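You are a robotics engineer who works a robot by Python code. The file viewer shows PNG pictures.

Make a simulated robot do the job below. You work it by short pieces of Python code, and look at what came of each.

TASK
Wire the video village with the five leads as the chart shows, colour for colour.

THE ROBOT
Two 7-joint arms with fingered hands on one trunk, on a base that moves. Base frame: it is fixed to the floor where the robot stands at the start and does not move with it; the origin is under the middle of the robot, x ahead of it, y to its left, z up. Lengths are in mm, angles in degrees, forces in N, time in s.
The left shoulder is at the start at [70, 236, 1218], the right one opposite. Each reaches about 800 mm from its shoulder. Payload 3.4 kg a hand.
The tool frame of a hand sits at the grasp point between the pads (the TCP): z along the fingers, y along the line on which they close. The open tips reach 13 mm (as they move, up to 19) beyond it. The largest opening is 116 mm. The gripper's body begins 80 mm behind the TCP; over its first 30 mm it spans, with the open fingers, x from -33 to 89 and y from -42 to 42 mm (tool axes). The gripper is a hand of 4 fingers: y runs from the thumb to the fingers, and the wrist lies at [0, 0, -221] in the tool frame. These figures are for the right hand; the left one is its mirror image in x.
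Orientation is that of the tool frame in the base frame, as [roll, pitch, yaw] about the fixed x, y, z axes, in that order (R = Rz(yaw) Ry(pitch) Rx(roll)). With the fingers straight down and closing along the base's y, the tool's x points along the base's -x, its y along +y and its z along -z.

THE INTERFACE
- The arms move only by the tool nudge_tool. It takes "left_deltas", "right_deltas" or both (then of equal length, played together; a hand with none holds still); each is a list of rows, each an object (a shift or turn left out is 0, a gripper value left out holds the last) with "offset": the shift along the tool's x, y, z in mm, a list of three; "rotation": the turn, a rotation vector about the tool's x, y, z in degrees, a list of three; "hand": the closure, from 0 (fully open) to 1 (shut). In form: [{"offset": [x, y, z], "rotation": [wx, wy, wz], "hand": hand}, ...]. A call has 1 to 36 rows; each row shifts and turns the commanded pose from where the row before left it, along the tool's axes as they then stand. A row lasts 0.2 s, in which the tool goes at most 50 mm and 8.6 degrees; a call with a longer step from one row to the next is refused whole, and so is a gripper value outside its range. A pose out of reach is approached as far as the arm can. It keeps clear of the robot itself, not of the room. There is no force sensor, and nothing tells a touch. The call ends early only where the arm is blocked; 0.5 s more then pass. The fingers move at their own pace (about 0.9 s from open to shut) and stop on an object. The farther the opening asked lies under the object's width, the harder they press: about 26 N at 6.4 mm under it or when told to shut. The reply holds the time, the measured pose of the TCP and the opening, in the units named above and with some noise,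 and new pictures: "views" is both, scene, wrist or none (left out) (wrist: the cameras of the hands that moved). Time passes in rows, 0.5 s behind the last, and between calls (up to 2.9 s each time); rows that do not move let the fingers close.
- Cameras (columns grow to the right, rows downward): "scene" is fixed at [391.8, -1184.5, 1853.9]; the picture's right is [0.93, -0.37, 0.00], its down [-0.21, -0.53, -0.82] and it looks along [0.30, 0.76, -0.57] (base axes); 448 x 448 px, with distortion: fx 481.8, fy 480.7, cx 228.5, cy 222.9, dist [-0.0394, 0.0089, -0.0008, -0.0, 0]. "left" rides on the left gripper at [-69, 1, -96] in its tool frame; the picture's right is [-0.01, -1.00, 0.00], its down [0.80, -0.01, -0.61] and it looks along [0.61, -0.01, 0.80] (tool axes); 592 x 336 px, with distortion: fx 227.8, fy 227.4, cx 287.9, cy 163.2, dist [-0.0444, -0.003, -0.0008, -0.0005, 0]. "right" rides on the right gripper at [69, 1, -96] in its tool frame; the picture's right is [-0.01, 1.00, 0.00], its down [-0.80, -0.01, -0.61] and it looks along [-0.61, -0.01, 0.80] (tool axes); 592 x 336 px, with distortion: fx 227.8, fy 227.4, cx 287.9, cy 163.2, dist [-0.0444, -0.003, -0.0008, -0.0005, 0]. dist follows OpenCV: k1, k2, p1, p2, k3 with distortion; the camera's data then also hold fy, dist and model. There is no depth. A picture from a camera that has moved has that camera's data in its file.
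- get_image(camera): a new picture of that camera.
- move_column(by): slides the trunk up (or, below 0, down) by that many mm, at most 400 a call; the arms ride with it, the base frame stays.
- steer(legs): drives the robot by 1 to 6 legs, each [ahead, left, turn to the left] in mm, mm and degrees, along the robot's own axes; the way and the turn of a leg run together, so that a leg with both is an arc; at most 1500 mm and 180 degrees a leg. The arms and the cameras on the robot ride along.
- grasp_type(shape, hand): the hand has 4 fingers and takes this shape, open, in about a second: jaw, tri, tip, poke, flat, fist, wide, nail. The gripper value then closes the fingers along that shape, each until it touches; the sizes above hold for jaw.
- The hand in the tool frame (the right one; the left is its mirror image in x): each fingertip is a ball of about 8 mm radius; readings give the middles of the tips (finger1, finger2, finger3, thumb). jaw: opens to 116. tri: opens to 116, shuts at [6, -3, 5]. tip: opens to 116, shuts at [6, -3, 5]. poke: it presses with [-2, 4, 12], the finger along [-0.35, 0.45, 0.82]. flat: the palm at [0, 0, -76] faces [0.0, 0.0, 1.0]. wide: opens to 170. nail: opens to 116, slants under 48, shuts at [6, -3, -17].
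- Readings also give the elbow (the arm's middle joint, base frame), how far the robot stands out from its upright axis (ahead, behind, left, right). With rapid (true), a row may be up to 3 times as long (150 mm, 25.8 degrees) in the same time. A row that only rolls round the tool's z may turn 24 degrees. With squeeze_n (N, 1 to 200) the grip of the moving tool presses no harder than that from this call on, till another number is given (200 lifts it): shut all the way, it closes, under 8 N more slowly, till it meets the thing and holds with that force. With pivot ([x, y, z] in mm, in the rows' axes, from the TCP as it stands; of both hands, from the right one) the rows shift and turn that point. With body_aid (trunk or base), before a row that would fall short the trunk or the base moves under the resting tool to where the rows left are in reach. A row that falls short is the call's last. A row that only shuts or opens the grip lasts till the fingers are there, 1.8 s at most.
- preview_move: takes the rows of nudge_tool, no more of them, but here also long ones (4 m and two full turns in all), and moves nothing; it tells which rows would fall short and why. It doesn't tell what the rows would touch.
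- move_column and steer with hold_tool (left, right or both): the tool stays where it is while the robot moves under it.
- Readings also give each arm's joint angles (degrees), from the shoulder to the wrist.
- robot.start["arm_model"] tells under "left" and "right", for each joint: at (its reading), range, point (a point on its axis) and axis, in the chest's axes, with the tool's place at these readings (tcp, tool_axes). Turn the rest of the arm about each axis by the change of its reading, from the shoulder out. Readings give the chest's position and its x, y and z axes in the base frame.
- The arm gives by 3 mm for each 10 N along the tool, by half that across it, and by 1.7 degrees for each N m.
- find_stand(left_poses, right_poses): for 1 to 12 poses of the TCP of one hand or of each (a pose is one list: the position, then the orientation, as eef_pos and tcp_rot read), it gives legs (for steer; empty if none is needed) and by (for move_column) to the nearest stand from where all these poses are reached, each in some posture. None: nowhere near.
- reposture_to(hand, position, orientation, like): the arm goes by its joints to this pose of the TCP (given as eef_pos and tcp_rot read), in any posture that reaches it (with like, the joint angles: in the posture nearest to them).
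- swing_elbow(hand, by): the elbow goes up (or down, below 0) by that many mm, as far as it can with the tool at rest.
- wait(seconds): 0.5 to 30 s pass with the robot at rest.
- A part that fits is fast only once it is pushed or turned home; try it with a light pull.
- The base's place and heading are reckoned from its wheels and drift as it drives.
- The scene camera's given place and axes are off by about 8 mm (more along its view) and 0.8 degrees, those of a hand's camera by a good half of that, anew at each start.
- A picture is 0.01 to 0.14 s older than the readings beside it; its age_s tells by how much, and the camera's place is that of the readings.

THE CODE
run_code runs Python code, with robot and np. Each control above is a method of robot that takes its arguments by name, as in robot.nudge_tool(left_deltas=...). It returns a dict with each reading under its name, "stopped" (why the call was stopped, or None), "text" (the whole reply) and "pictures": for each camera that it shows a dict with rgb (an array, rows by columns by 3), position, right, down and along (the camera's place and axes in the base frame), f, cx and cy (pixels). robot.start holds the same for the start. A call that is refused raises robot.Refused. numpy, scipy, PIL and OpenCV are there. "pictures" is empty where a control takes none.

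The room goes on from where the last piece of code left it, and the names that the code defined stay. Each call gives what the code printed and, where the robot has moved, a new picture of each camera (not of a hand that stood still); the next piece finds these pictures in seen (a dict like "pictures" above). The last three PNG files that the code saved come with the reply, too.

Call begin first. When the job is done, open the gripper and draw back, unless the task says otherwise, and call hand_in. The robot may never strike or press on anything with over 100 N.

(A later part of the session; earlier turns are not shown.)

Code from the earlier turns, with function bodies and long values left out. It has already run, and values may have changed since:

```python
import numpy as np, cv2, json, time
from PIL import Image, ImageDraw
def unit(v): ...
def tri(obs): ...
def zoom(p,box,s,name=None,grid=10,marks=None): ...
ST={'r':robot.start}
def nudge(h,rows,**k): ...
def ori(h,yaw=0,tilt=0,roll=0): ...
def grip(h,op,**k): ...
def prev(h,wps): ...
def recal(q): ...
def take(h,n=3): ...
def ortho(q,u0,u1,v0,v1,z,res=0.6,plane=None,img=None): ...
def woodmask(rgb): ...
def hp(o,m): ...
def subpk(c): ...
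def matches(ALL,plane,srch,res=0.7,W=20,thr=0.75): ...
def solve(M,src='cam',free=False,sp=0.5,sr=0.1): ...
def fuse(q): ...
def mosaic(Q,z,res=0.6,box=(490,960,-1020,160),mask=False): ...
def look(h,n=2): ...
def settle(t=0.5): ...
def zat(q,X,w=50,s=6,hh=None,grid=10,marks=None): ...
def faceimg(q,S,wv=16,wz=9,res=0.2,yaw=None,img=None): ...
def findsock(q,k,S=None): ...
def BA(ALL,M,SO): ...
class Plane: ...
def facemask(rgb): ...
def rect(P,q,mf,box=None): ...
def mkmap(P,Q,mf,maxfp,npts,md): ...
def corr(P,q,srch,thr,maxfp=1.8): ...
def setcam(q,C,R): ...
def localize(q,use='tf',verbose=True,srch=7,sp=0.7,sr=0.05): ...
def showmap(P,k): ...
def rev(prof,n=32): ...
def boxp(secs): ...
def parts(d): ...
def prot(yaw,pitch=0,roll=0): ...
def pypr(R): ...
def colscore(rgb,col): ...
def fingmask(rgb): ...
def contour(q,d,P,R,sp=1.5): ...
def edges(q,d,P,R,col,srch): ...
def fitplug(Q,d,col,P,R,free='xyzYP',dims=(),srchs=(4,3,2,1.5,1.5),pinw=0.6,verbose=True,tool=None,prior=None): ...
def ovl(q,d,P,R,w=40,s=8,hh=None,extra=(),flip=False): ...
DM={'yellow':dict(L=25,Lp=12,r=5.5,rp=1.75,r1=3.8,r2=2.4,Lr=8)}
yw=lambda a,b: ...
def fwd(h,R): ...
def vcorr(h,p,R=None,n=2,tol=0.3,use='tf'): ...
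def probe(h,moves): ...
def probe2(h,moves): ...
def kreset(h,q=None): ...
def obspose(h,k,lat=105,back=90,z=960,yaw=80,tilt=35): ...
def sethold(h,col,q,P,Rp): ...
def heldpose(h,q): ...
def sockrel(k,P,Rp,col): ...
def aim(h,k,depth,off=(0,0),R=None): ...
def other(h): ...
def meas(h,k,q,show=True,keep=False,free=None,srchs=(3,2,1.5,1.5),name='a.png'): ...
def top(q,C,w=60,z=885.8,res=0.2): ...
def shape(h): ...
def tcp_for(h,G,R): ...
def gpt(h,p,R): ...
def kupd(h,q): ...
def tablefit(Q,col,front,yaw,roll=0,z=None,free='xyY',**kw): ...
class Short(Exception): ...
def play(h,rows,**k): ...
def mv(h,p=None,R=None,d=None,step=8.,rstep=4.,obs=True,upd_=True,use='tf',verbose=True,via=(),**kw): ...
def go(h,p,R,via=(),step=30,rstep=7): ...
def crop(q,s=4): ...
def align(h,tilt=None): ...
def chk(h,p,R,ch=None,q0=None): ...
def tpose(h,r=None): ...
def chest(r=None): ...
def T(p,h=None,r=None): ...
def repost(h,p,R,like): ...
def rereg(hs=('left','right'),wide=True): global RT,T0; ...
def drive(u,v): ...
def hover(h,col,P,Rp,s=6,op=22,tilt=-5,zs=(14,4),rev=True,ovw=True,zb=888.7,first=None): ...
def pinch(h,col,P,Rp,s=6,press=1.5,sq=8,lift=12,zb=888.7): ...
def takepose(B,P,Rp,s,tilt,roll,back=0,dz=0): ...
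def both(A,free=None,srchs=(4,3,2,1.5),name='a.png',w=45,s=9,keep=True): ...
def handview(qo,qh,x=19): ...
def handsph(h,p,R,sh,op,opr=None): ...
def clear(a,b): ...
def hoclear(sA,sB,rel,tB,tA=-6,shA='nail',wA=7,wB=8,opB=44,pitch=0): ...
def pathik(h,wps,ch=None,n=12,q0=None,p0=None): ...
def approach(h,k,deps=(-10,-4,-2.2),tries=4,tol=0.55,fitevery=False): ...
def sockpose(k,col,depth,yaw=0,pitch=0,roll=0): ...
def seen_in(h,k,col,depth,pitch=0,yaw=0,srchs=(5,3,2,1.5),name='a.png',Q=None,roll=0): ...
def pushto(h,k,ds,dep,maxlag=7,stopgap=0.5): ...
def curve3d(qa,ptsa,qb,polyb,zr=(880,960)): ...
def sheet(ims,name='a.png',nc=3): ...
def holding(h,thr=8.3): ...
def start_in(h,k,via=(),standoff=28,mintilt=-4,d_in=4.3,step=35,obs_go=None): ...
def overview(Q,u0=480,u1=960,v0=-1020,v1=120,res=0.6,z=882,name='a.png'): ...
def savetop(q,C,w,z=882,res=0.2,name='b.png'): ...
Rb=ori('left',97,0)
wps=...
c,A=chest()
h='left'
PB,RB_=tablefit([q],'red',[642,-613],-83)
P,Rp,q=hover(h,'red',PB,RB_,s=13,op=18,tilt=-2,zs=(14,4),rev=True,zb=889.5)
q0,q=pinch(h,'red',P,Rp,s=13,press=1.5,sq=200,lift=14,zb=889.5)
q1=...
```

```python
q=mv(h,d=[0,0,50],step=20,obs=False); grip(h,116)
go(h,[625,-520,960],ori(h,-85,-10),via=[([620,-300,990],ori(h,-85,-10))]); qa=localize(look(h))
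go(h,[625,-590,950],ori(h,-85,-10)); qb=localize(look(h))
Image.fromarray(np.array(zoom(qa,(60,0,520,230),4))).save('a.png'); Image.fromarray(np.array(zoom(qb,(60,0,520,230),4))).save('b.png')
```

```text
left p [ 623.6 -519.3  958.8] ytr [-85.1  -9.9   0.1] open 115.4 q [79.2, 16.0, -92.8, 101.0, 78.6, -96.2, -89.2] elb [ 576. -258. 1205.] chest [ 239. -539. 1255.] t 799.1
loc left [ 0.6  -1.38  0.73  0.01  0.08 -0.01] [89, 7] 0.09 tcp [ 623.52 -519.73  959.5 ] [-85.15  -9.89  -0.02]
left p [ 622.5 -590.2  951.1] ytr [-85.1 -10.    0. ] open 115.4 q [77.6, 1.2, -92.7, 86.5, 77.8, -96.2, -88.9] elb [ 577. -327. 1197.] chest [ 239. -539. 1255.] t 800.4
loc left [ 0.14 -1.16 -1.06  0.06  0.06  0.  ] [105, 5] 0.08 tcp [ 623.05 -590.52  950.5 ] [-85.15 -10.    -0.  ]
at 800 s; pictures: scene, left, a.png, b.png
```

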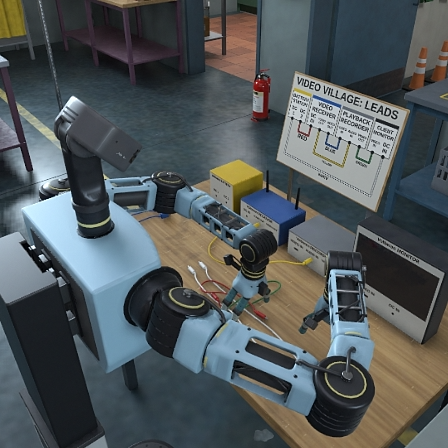

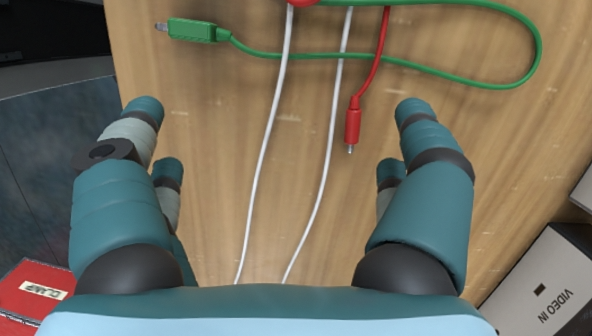

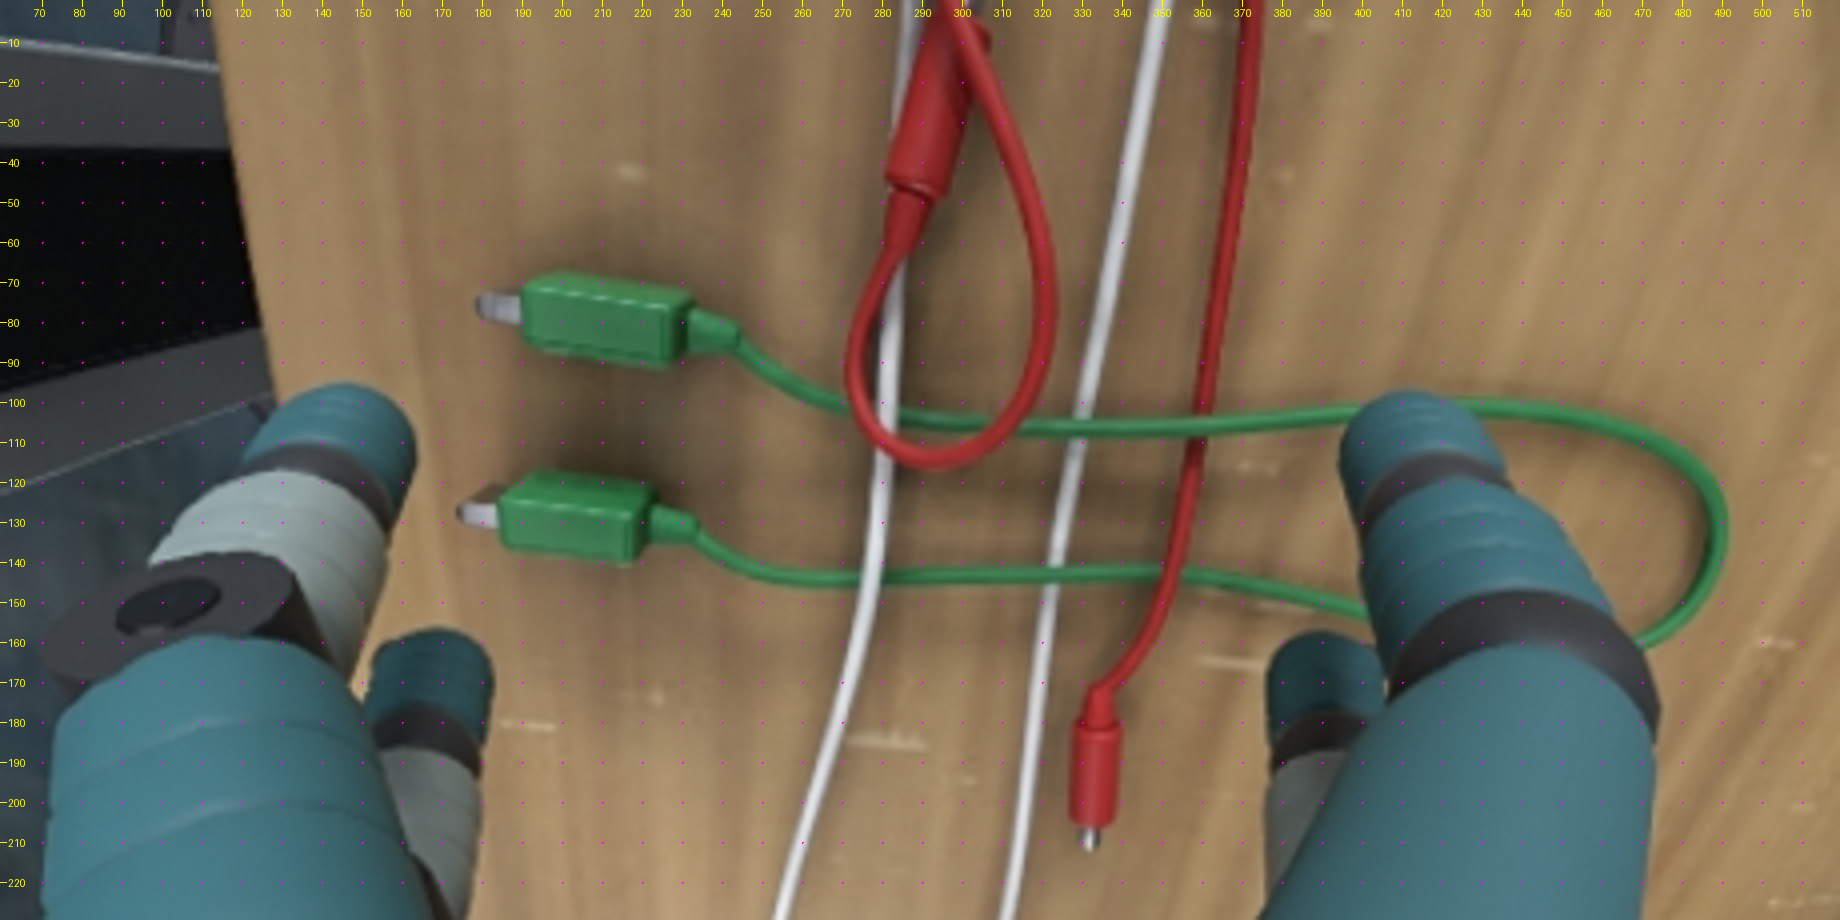

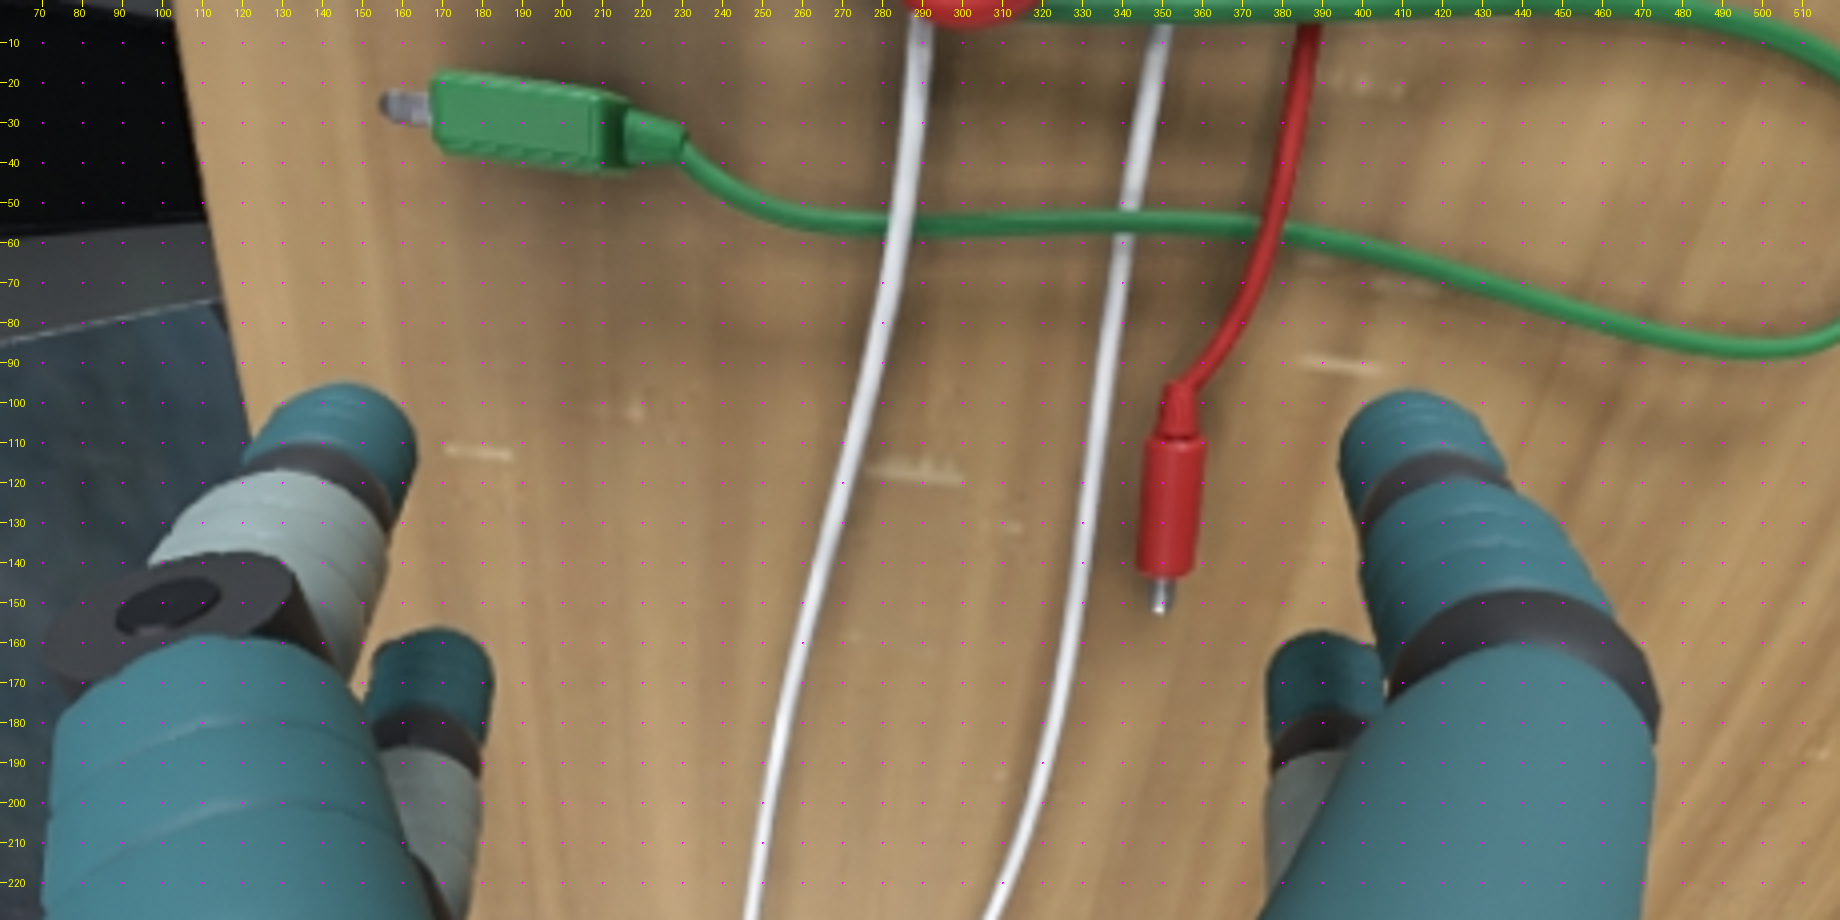

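```python
go(h,[630,-465,950],ori(h,-85,-10)); qc=localize(look(h))
go(h,[690,-470,945],ori(h,-10,-10)); qd=localize(look(h))
go(h,[630,-470,945],ori(h,75,-5)); qe=localize(look(h))
C=[625,-465,890]
sheet([zat(x,C,80,4,80) for x in (qc,qd,qe)],'a.png')
```

```text
left p [ 632.  -465.4  950.8] ytr [-85.1  -9.9   0.1] open 115.4 q [79.2, 26.6, -93.9, 107.2, 77.3, -94.3, -93.3] elb [ 563. -208. 1205.] chest [ 239. -539. 1254.] t 802.1
loc left [-0.64 -1.39  0.05 -0.02  0.03 -0.07] [79, 6] 0.09 tcp [ 631.62 -465.75  950.79] [-85.16  -9.88  -0.  ]
left p [ 691.9 -469.1  944.1] ytr [-10.1  -9.8  -0.2] open 115.4 q [75.3, 24.1, -86.6, 86.4, 84.6, -92.4, -37.5] elb [ 561. -219. 1193.] chest [ 240. -539. 1254.] t 804.9
loc left [-0.14 -0.75  0.39  0.05  0.03  0.11] [83, 6] 0.06 tcp [ 691.12 -469.4   944.93] [-9.97 -9.93 -0.08]
left p [ 626.7 -471.2  946.8] ytr [74.9 -4.6  0.3] open 115.4 q [68.6, 36.2, -83.7, 113.2, 74.0, -86.8, 61.2] elb [ 530. -168. 1172.] chest [ 240. -539. 1256.] t 808.0
loc left [-0.59 -0.03 -1.01 -0.02 -0.04  0.15] [38, 7] 0.1 tcp [ 627.19 -472.06  945.77] [75.08 -4.55  0.27]
at 808 s; pictures: scene, left, a.png
```

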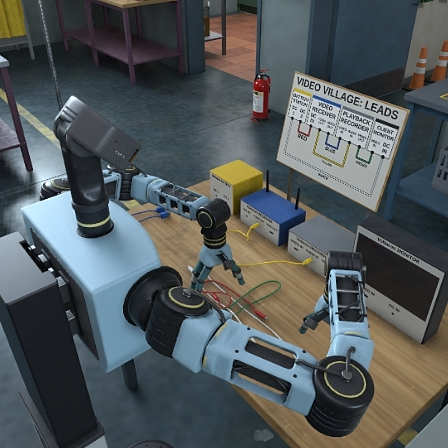

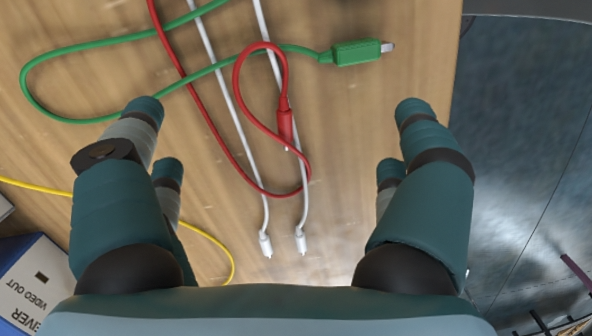

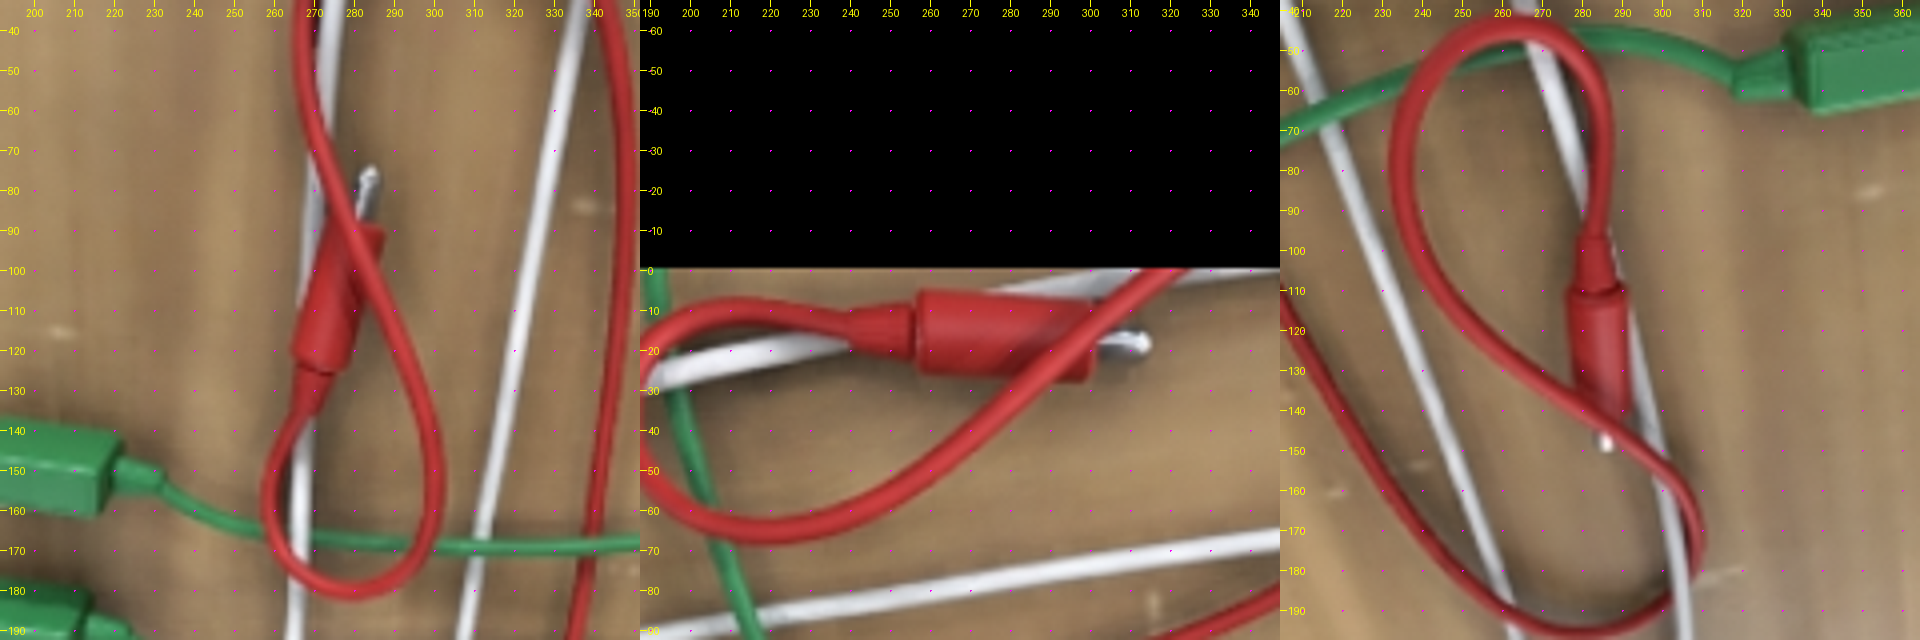

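```python
F,e1=tri([(qc,(281,89)),(qd,(299,17)),(qe,(285,140))]); Bk,e2=tri([(qc,(271.5,122)),(qd,(257,16)),(qe,(283.5,112))]); print(F,e1,Bk,e2)
d=unit(F-Bk); yaw=np.degrees(np.arctan2(d[1],d[0])); pit=np.degrees(np.arcsin(d[2])); print(yaw,pit)
P,Rp,_=fitplug([qa,qc,qd,qe],DM['red'],'red',F,prot(yaw,pit))
ptsc=[(269,136),(262,146),(258,158),(262,173),(278,181),(293,174),(300,155),(297,132),(288,108),(279,88),(271,68),(267,45)]
polye=[(283,96),(285,80),(284,62),(277,49),(265,44),(250,48),(238,62),(234,80),(238,100),(252,119),(270,132),(290,145),(302,155),(308,170),(305,184),(295,193),(278,196)]
polyd=[(240,14),(225,12),(210,10),(196,13),(186,22),(183,35),(188,50),(200,62),(220,66),(245,60),(268,45),(290,25),(305,11),(320,0)]
print(curve3d(qc,ptsc,qd,polyd,zr=(880,940)))
print(curve3d(qc,ptsc,qe,polye,zr=(880,940)))
sheet([ovl(x,DM['red'],P,Rp,45,7,45) for x in (qc,qd,qe)],'a.png')
```

```text
[ 630.07 -446.59  887.36] [0.27, 0.83, 0.36] [ 625.02 -471.3   891.51] [0.56, 1.09, 0.38]
78.4456263076441 -9.334761354055551
plug [ 630.13 -445.88  885.89] [78.3 -8.2 -0. ] tip [ 632.14 -436.18  884.46] n [78, 85, 95, 67] res 0.15 sd [0.03 0.05 0.24 0.08 0.79] {}
[[ 623.88 -480.76  895.75    2.14]
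 [ 618.06 -493.94  885.75    0.02]
 [ 614.53 -508.26  880.      0.59]
 [ 621.69 -499.02  921.25    0.65]
 [ 633.52 -515.45  904.      0.12]
 [ 645.08 -509.19  901.75    0.13]
 [ 648.31 -489.99  905.75    0.1 ]
 [ 644.49 -473.87  900.75    0.01]
 [ 636.37 -457.57  897.5     0.05]
 [ 628.87 -444.91  893.75    0.03]
 [ 622.13 -432.75  887.5     1.08]
 [ 617.98 -418.35  880.     22.35]]
[[ 625.58 -467.59  930.      0.11]
 [ 618.54 -491.31  891.75    0.06]
 [ 616.96 -495.67  905.      0.4 ]
 [ 619.79 -513.98  895.75    0.17]
 [ 633.55 -517.34  901.      0.13]
 [ 644.87 -507.74  904.25    0.1 ]
 [ 648.07 -488.94  908.      0.09]
 [ 644.37 -473.34  902.25    0.14]
 [ 636.42 -458.    895.75    0.08]
 [ 628.82 -445.32  891.25    0.16]
 [ 622.13 -432.75  887.5     0.05]
 [ 619.64 -418.26  901.25    0.03]]
at 808 s; pictures: a.png
```

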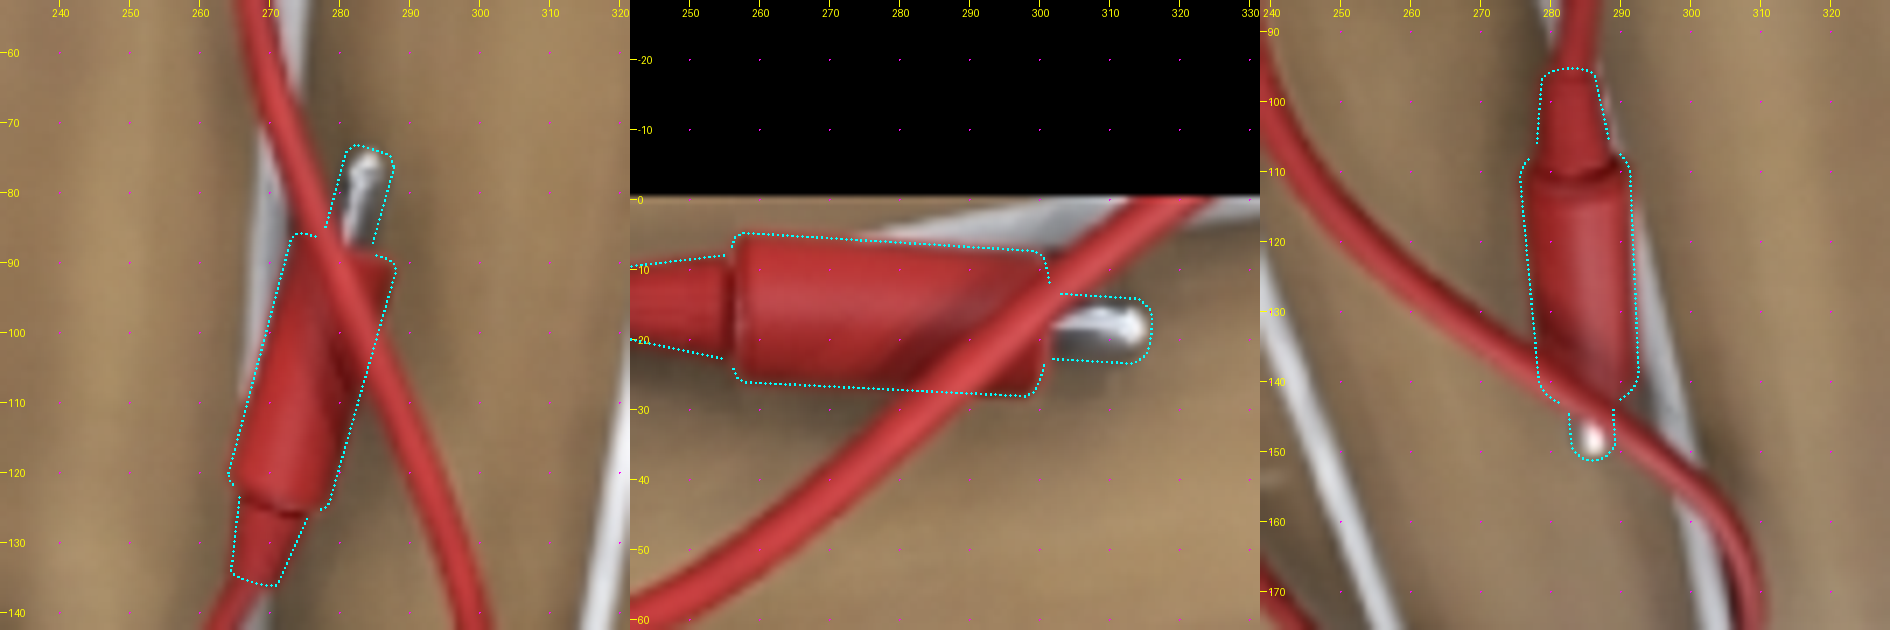

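```python
grip(h,16); R=ori(h,90,0); kreset(h,qe)
G=np.array([648.2,-490,905.5])
q=mv(h,tcp_for(h,G+[0,0,18],R),R)
q=mv(h,tcp_for(h,G,R),R,step=6); qa=q
r=nudge(h,[{'hand':1.0},{}],squeeze_n=200); print(r[h+'_fingertips'])
qb=localize(look(h),verbose=False)
q=mv(h,d=[-8,10,45],step=10); print(ST['r'][h+'_fingertips'])
sheet([np.array(zoom(x,(200,60,380,240),4)) for x in (qa,qb)],'b.png'); Image.fromarray(np.array(zoom(q,(140,20,440,280),4))).save('a.png')
```

```text
left at [ 650.18 -508.93  927.46] [89.9  0.1  0.2] err [ 1.98  0.07 -0.34] [28, 3] open 15.3
left at [ 647.68 -508.37  910.72] [89.8 -0.1  0.1] err [-0.52  0.63  0.92] [27, 2] open 15.3
[[-18.8, 6.9, 6.3], [18.9, 8.9, 6.5], [18.9, -6.7, 6.7], [-19.0, -4.2, 5.8]]
left at [ 640.14 -496.68  955.3 ] [89.8 -0.1  0.1] err [ 0.3   1.88 -0.14] [44, 2] open 0.0
[[-18.8, 6.9, 6.3], [18.9, 8.9, 6.5], [18.9, -6.7, 6.7], [-18.6, -2.5, 5.2]]
at 817 s; pictures: scene, left, b.png, a.png
```

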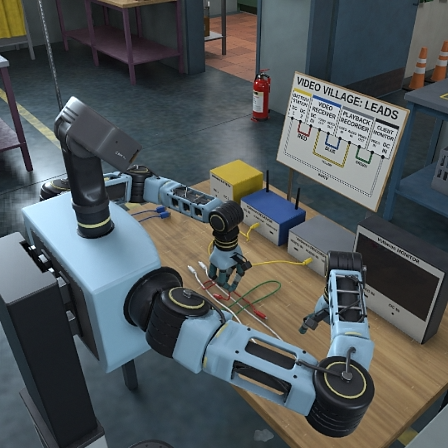

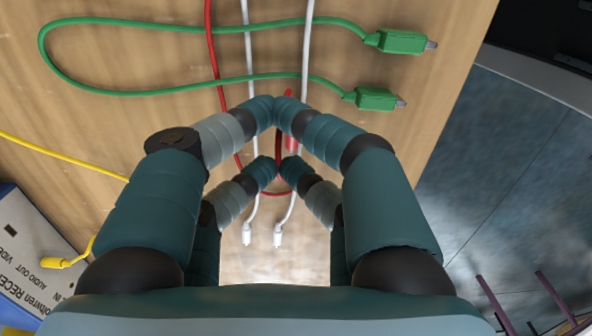

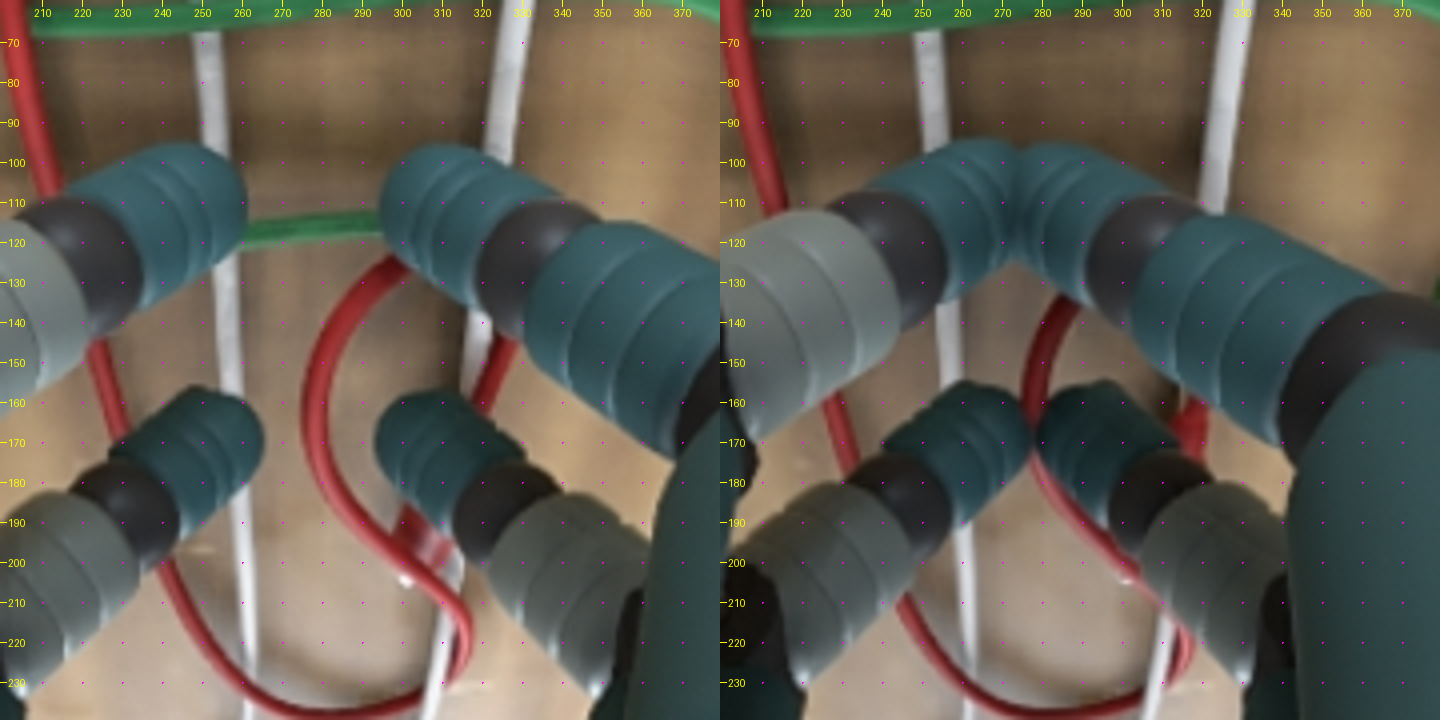

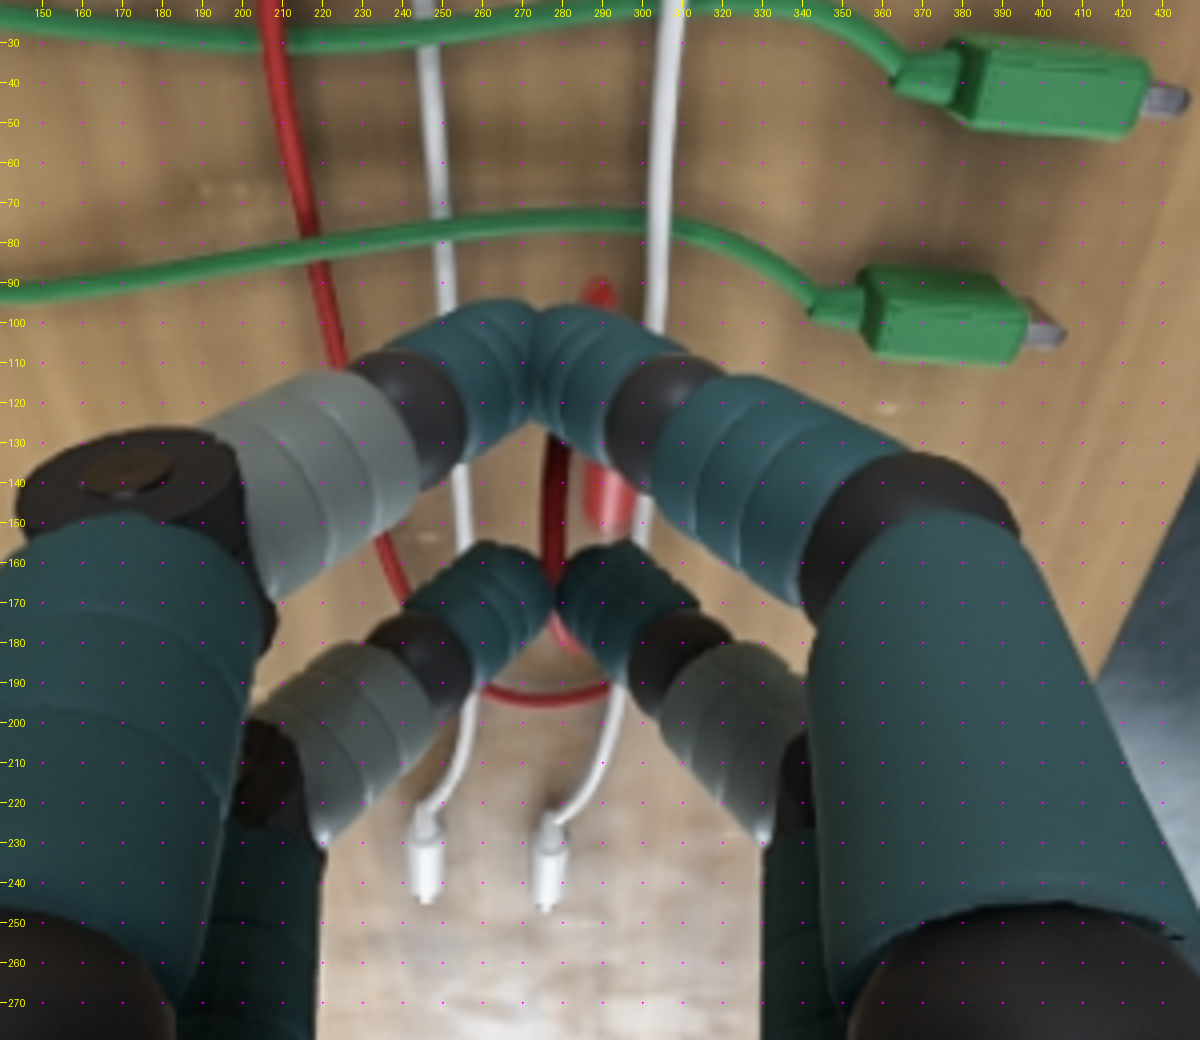

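```python
R=ori(h,50,0)
q=mv(h,tcp_for(h,[618,-425,1000],R),R,step=12,rstep=6); print(ST['r'][h+'_fingertips'])
R=ori(h,0,0)
q=mv(h,tcp_for(h,[606,-385,1006],R),R,step=12,rstep=6); print(ST['r'][h+'_fingertips'])
go('right',[620,-580,985],ori('right',90,45),via=[([700,-750,1020],ori('right',50,20))])
qr=localize(look('right'))
Image.fromarray(np.array(zoom(qr,(170,40,420,260),5))).save('a.png')
```

```text
left at [ 606.95 -440.8  1002.86] [50.1 -0.2 -0.1] err [ 1.16 -1.25 -1.44] [61, 1] open 0.0
[[-18.8, 6.9, 6.3], [18.9, 8.9, 6.5], [18.9, -6.7, 6.7], [-18.6, -2.5, 5.2]]
left at [ 583.46 -385.46 1009.95] [-0.1  0.3  0.1] err [-3.54 -0.46 -0.35] [156, 0] open 0.0
[[-18.8, 6.9, 6.3], [18.9, 8.9, 6.5], [18.9, -6.7, 6.7], [-18.6, -2.5, 5.2]]
right p [ 620.4 -580.   984.2] ytr [90.  44.7 -0.1] open 115.5 q [53.4, 56.6, -71.6, 121.2, 92.5, -51.0, -128.3] elb [ 447. -992. 1160.] chest [ 239. -538. 1255.] t 831.0
loc right [-0.33 -0.28 -0.21 -0.01  0.03  0.02] [18, 2] 0.08 tcp [ 620.16 -580.89  983.65] [89.98 44.67  0.  ]
at 831 s; pictures: scene, right, left, a.png
```

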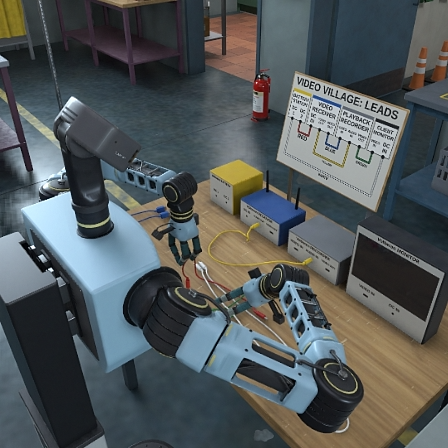

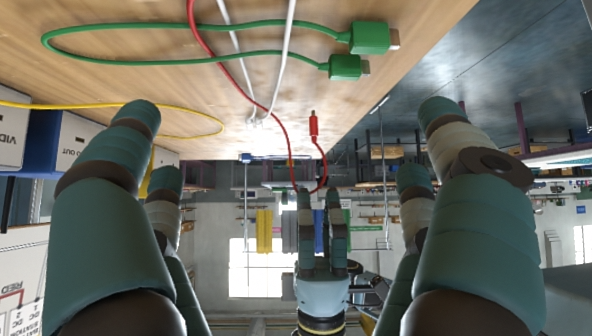

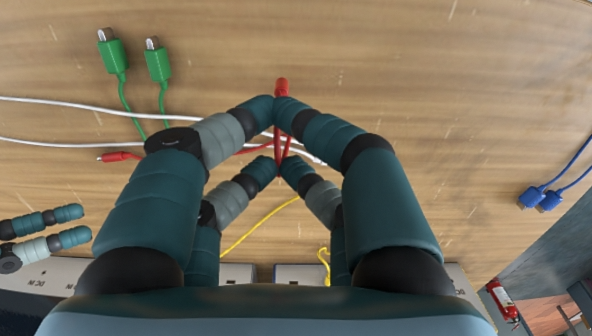

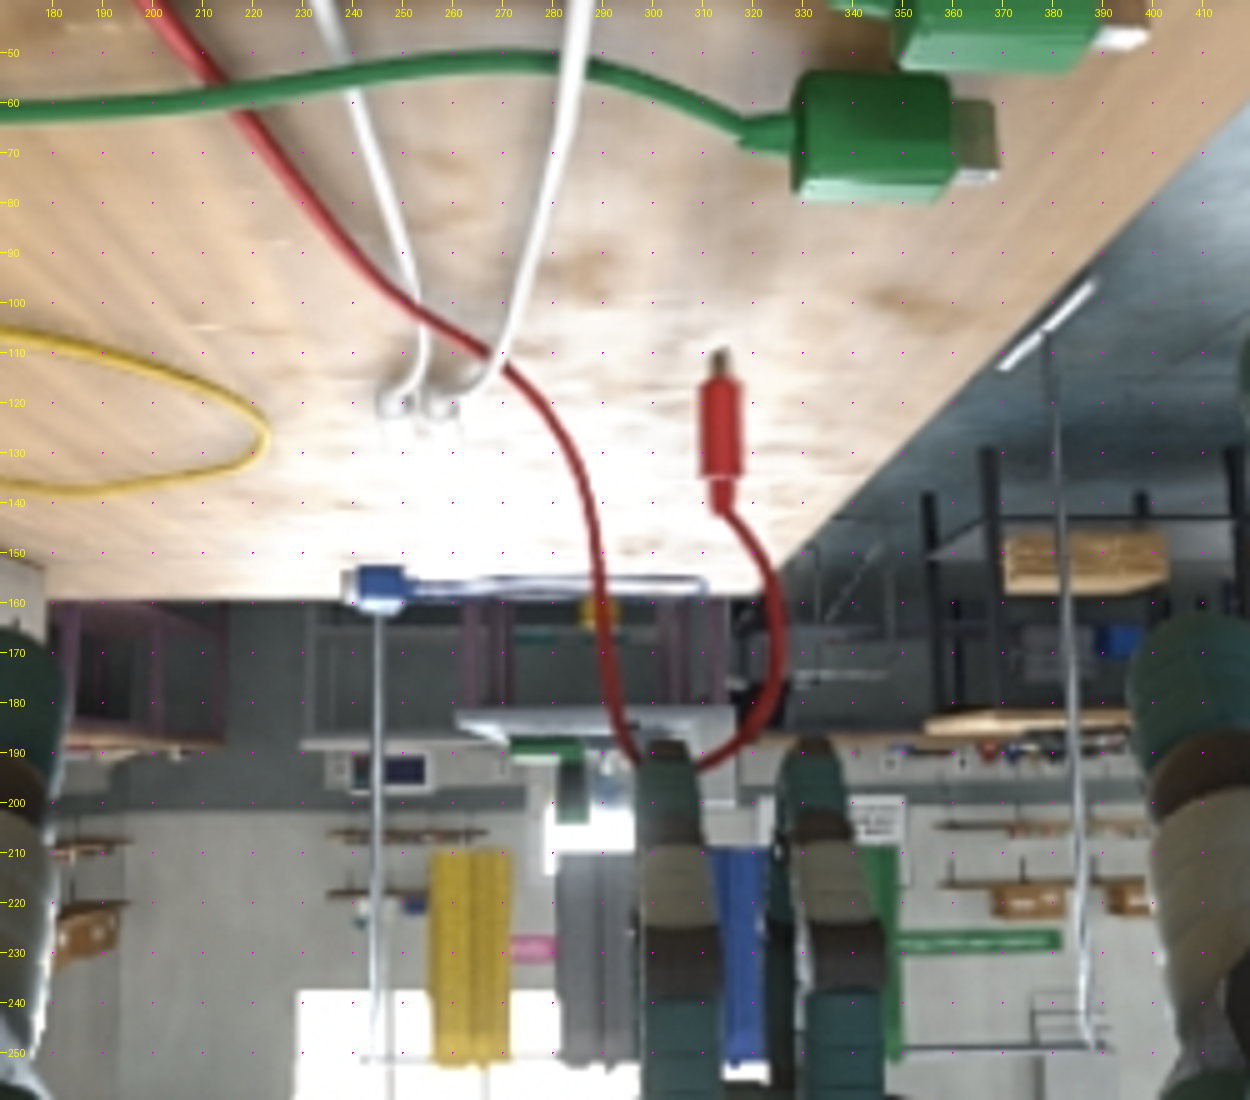

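```python
R=ori(h,0,0); kreset(h,q)
via=[(tcp_for(h,G,R),R) for G in ([592,-374,1000],[590,-370,991],[588,-325,980],[585,-285,945])]
q=mv(h,tcp_for(h,[585,-266,903],R),R,via=via,step=12); print(ST['r'][h+'_fingertips'])
qr=localize(look('right'))
grip(h,24); q=mv(h,d=[0,5,80],step=15); grip(h,116)
go(h,[600,-290,975],ori(h,-60,-12)); q=localize(look(h))
savetop(q,[610,-340],110,882,0.2,'b.png')
```

```text
left at [ 566.09 -266.58  909.07] [ 0.4 -0.2  0.1] err [ 0.09 -0.58  1.77] [95, 0] open 0.0
[[-18.8, 6.9, 6.3], [18.9, 8.9, 6.5], [18.9, -6.7, 6.7], [-18.6, -2.5, 5.2]]
loc right [-0.17 -0.15 -0.49  0.    0.01  0.03] [18, 2] 0.09 tcp [ 620.48 -580.54  983.45] [89.94 44.65 -0.02]
left at [ 566.77 -261.47  989.14] [-0.  -0.   0.1] err [0.68 0.09 0.11] [119, 0] open 24.6
left p [ 598.8 -288.1  974.7] ytr [-59.9 -12.3   0.3] open 116.0 q [72.6, 62.3, -84.0, 124.6, 78.3, -99.0, -87.2] elb [ 453.  -77. 1212.] chest [ 240. -538. 1258.] t 847.0
loc left [ 0.36 -1.07  0.2  -0.04  0.09  0.11] [175, 16] 0.06 tcp [ 599.76 -289.78  975.3 ] [-59.83 -12.29   0.11]
at 847 s; pictures: scene, left, b.png
```

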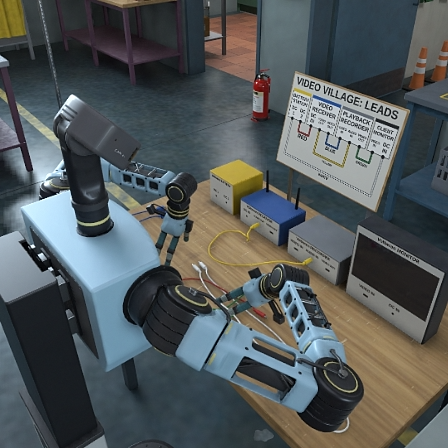

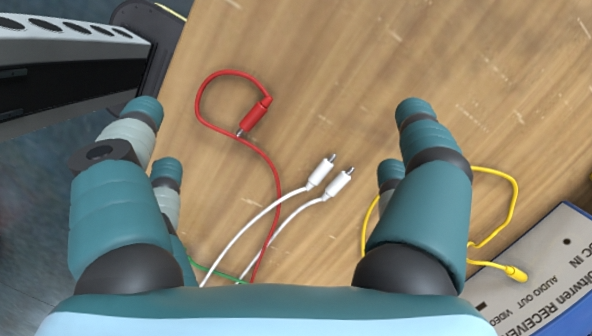

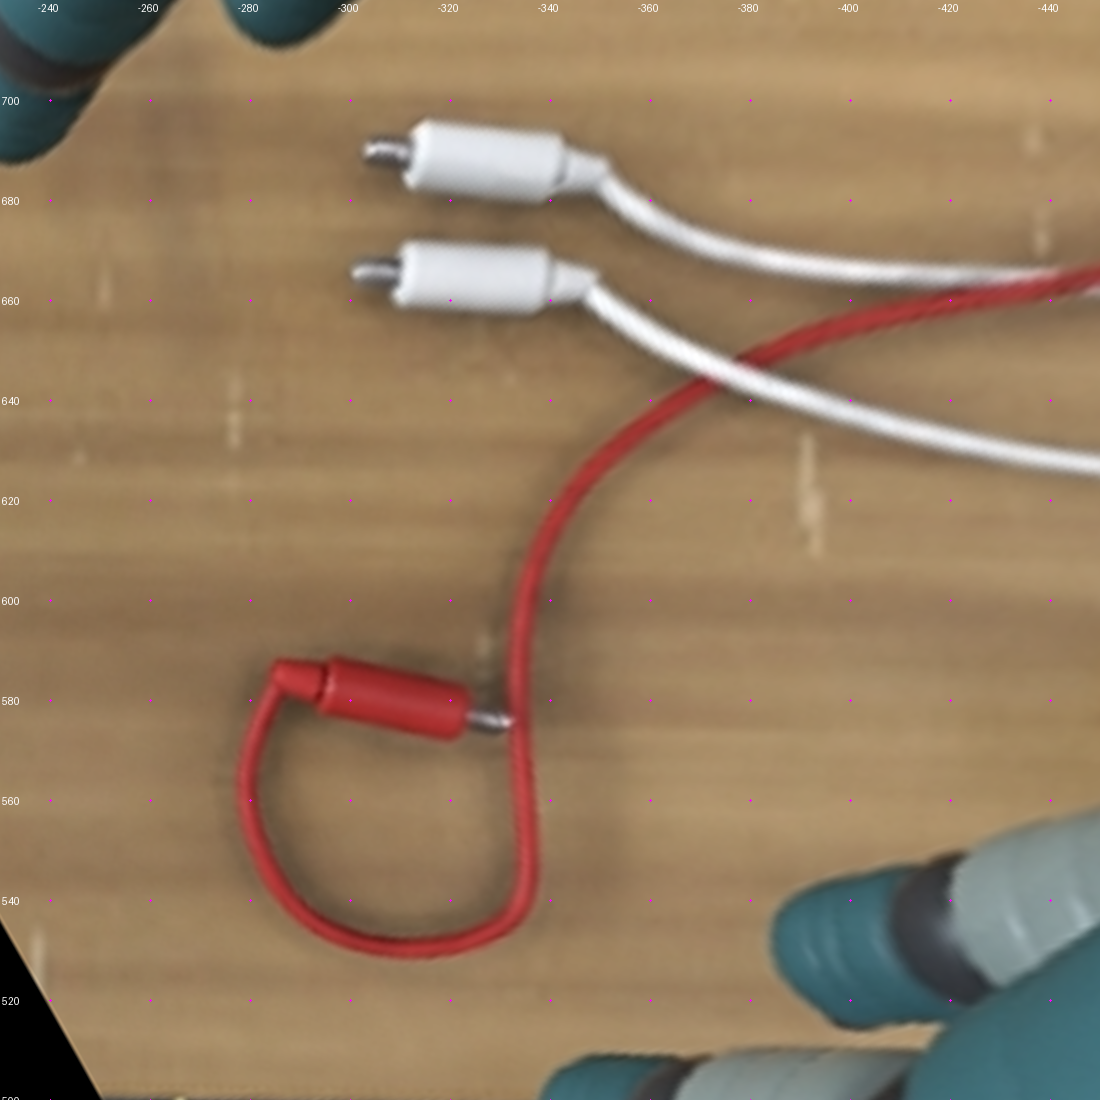

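```python
go('left',[720,-170,1020],ori('left',-30,0))
go('right',[660,-600,1010],ori('right',80,0))
drive(335,-480)
go('left',[830,-220,970],ori('left',-100,35),via=[([790,-180,1010],ori('left',-70,15))])
h='right'; go(h,[666,-350,945],ori(h,86,0)); grip(h,50)
q=localize(look(h)); kreset(h,q)
savetop(q,[720,-360],90,882,0.2,'b.png')
PW,RW=tablefit([q],'white',[665,-311],87); PW2,RW2=tablefit([q],'white',[689,-314],85)
sheet([ovl(q,DM['white'],PW,RW,60,7,50)])
```

```text
left p [ 721.  -170.6 1023.7] ytr [-29.8   0.2  -0.2] open 116.0 q [78.0, 68.7, -77.4, 95.7, 85.9, -91.4, -93.1] elb [ 433.  -59. 1240.] chest [ 240. -537. 1258.] t 848.9
right p [ 660.7 -600.8 1009.1] ytr [80.1  0.3  0.1] open 115.5 q [79.4, 29.9, -82.4, 106.2, 81.8, -94.2, -95.1] elb [ 549. -889. 1212.] chest [ 240. -538. 1254.] t 851.6
 reg left [-2.35 -1.7   0.05 -0.04 -0.02  0.14] [175, 13] 0.05
 reg right [-0.11 -1.67  0.02  0.06 -0.03  0.1 ] [82, 6] 0.1
 reg left [-0.63 -0.03  0.04 -0.04 -0.02  0.02] [175, 13] 0.05
 reg right [ 0.53  0.02  0.01  0.06 -0.03 -0.02] [82, 6] 0.1
chest [ 334.8 -480.9 1253.1] yaw -0.42
REPLY: ['left hand out of reach, approached as far as the arm can: row 13 (row 13: joint 7 at its end (1 is at the shoulder); short by 3.0 mm and 2.0 degrees)']
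Traceback (most recent call last):
  File "code124", line 4, in <module>
    go('left',[830,-220,970],ori('left',-100,35),via=[([790,-180,1010],ori('left',-70,15))])
    ~~^^^^^^^^^^^^^^^^^^^^^^^^^^^^^^^^^^^^^^^^^^^^^^^^^^^^^^^^^^^^^^^^^^^^^^^^^^^^^^^^^^^^^^
Short: ['left hand out of reach, approached as far as the arm can: row 13 (row 13: joint 7 at its end (1 is at the shoulder); short by 3.0 mm and 2.0 degrees)']
at 857 s; pictures: scene, right, left
```

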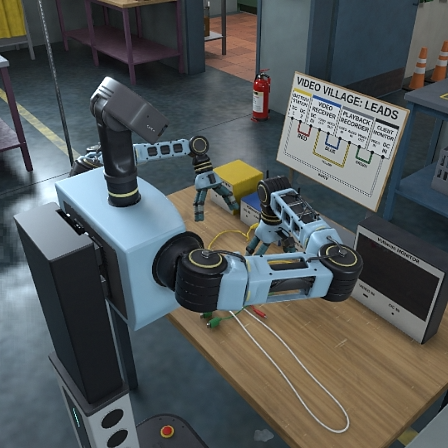

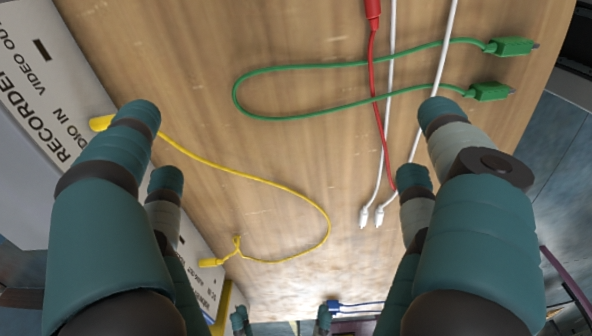

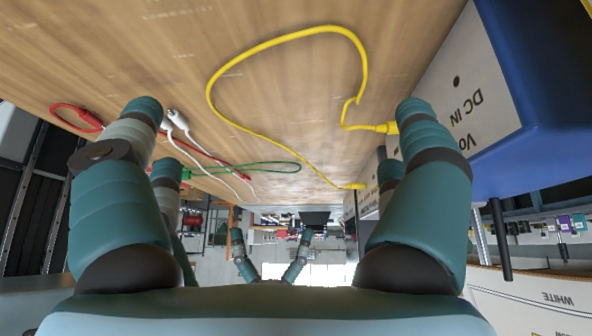

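```python
go('left',[810,-220,965],ori('left',-90,35))
h='right'; go(h,[666,-350,945],ori(h,86,0)); grip(h,50)
q=localize(look(h)); kreset(h,q)
savetop(q,[720,-360],90,882,0.2,'b.png')
PW,RW=tablefit([q],'white',[665,-311],87); PW2,RW2=tablefit([q],'white',[689,-314],85)
sheet([ovl(q,DM['white'],PW,RW,60,7,50)])
```

```text
left p [ 811.5 -219.4  964.5] ytr [-90.3  35.3   0.4] open 116.0 q [51.0, 66.4, -59.2, 91.4, 109.0, -72.8, -165.2] elb [ 519.   -0. 1181.] chest [ 335. -481. 1253.] t 858.6
right p [ 667.4 -350.   943.4] ytr [85.8 -0.1 -0.1] open 115.5 q [72.6, -7.6, -90.8, 86.3, 72.4, -90.5, -82.3] elb [ 658. -655. 1172.] chest [ 334. -479. 1253.] t 860.8
loc right [-0.31  1.18  0.42 -0.04 -0.01  0.08] [32, 3] 0.1 tcp [ 667.21 -348.86  944.8 ] [85.86 -0.04 -0.13]
plug [ 663.4  -308.46  885.75] [86.7 -0.   0. ] tip [ 663.97 -298.48  885.75] n [77] res 0.15 sd [0.05 0.12 0.17] {}
plug [ 686.83 -310.93  885.75] [84. -0.  0.] tip [ 687.88 -300.98  885.75] n [77] res 0.15 sd [0.05 0.12 0.17] {}
at 863 s; pictures: scene, right, left, b.png, a.png
```

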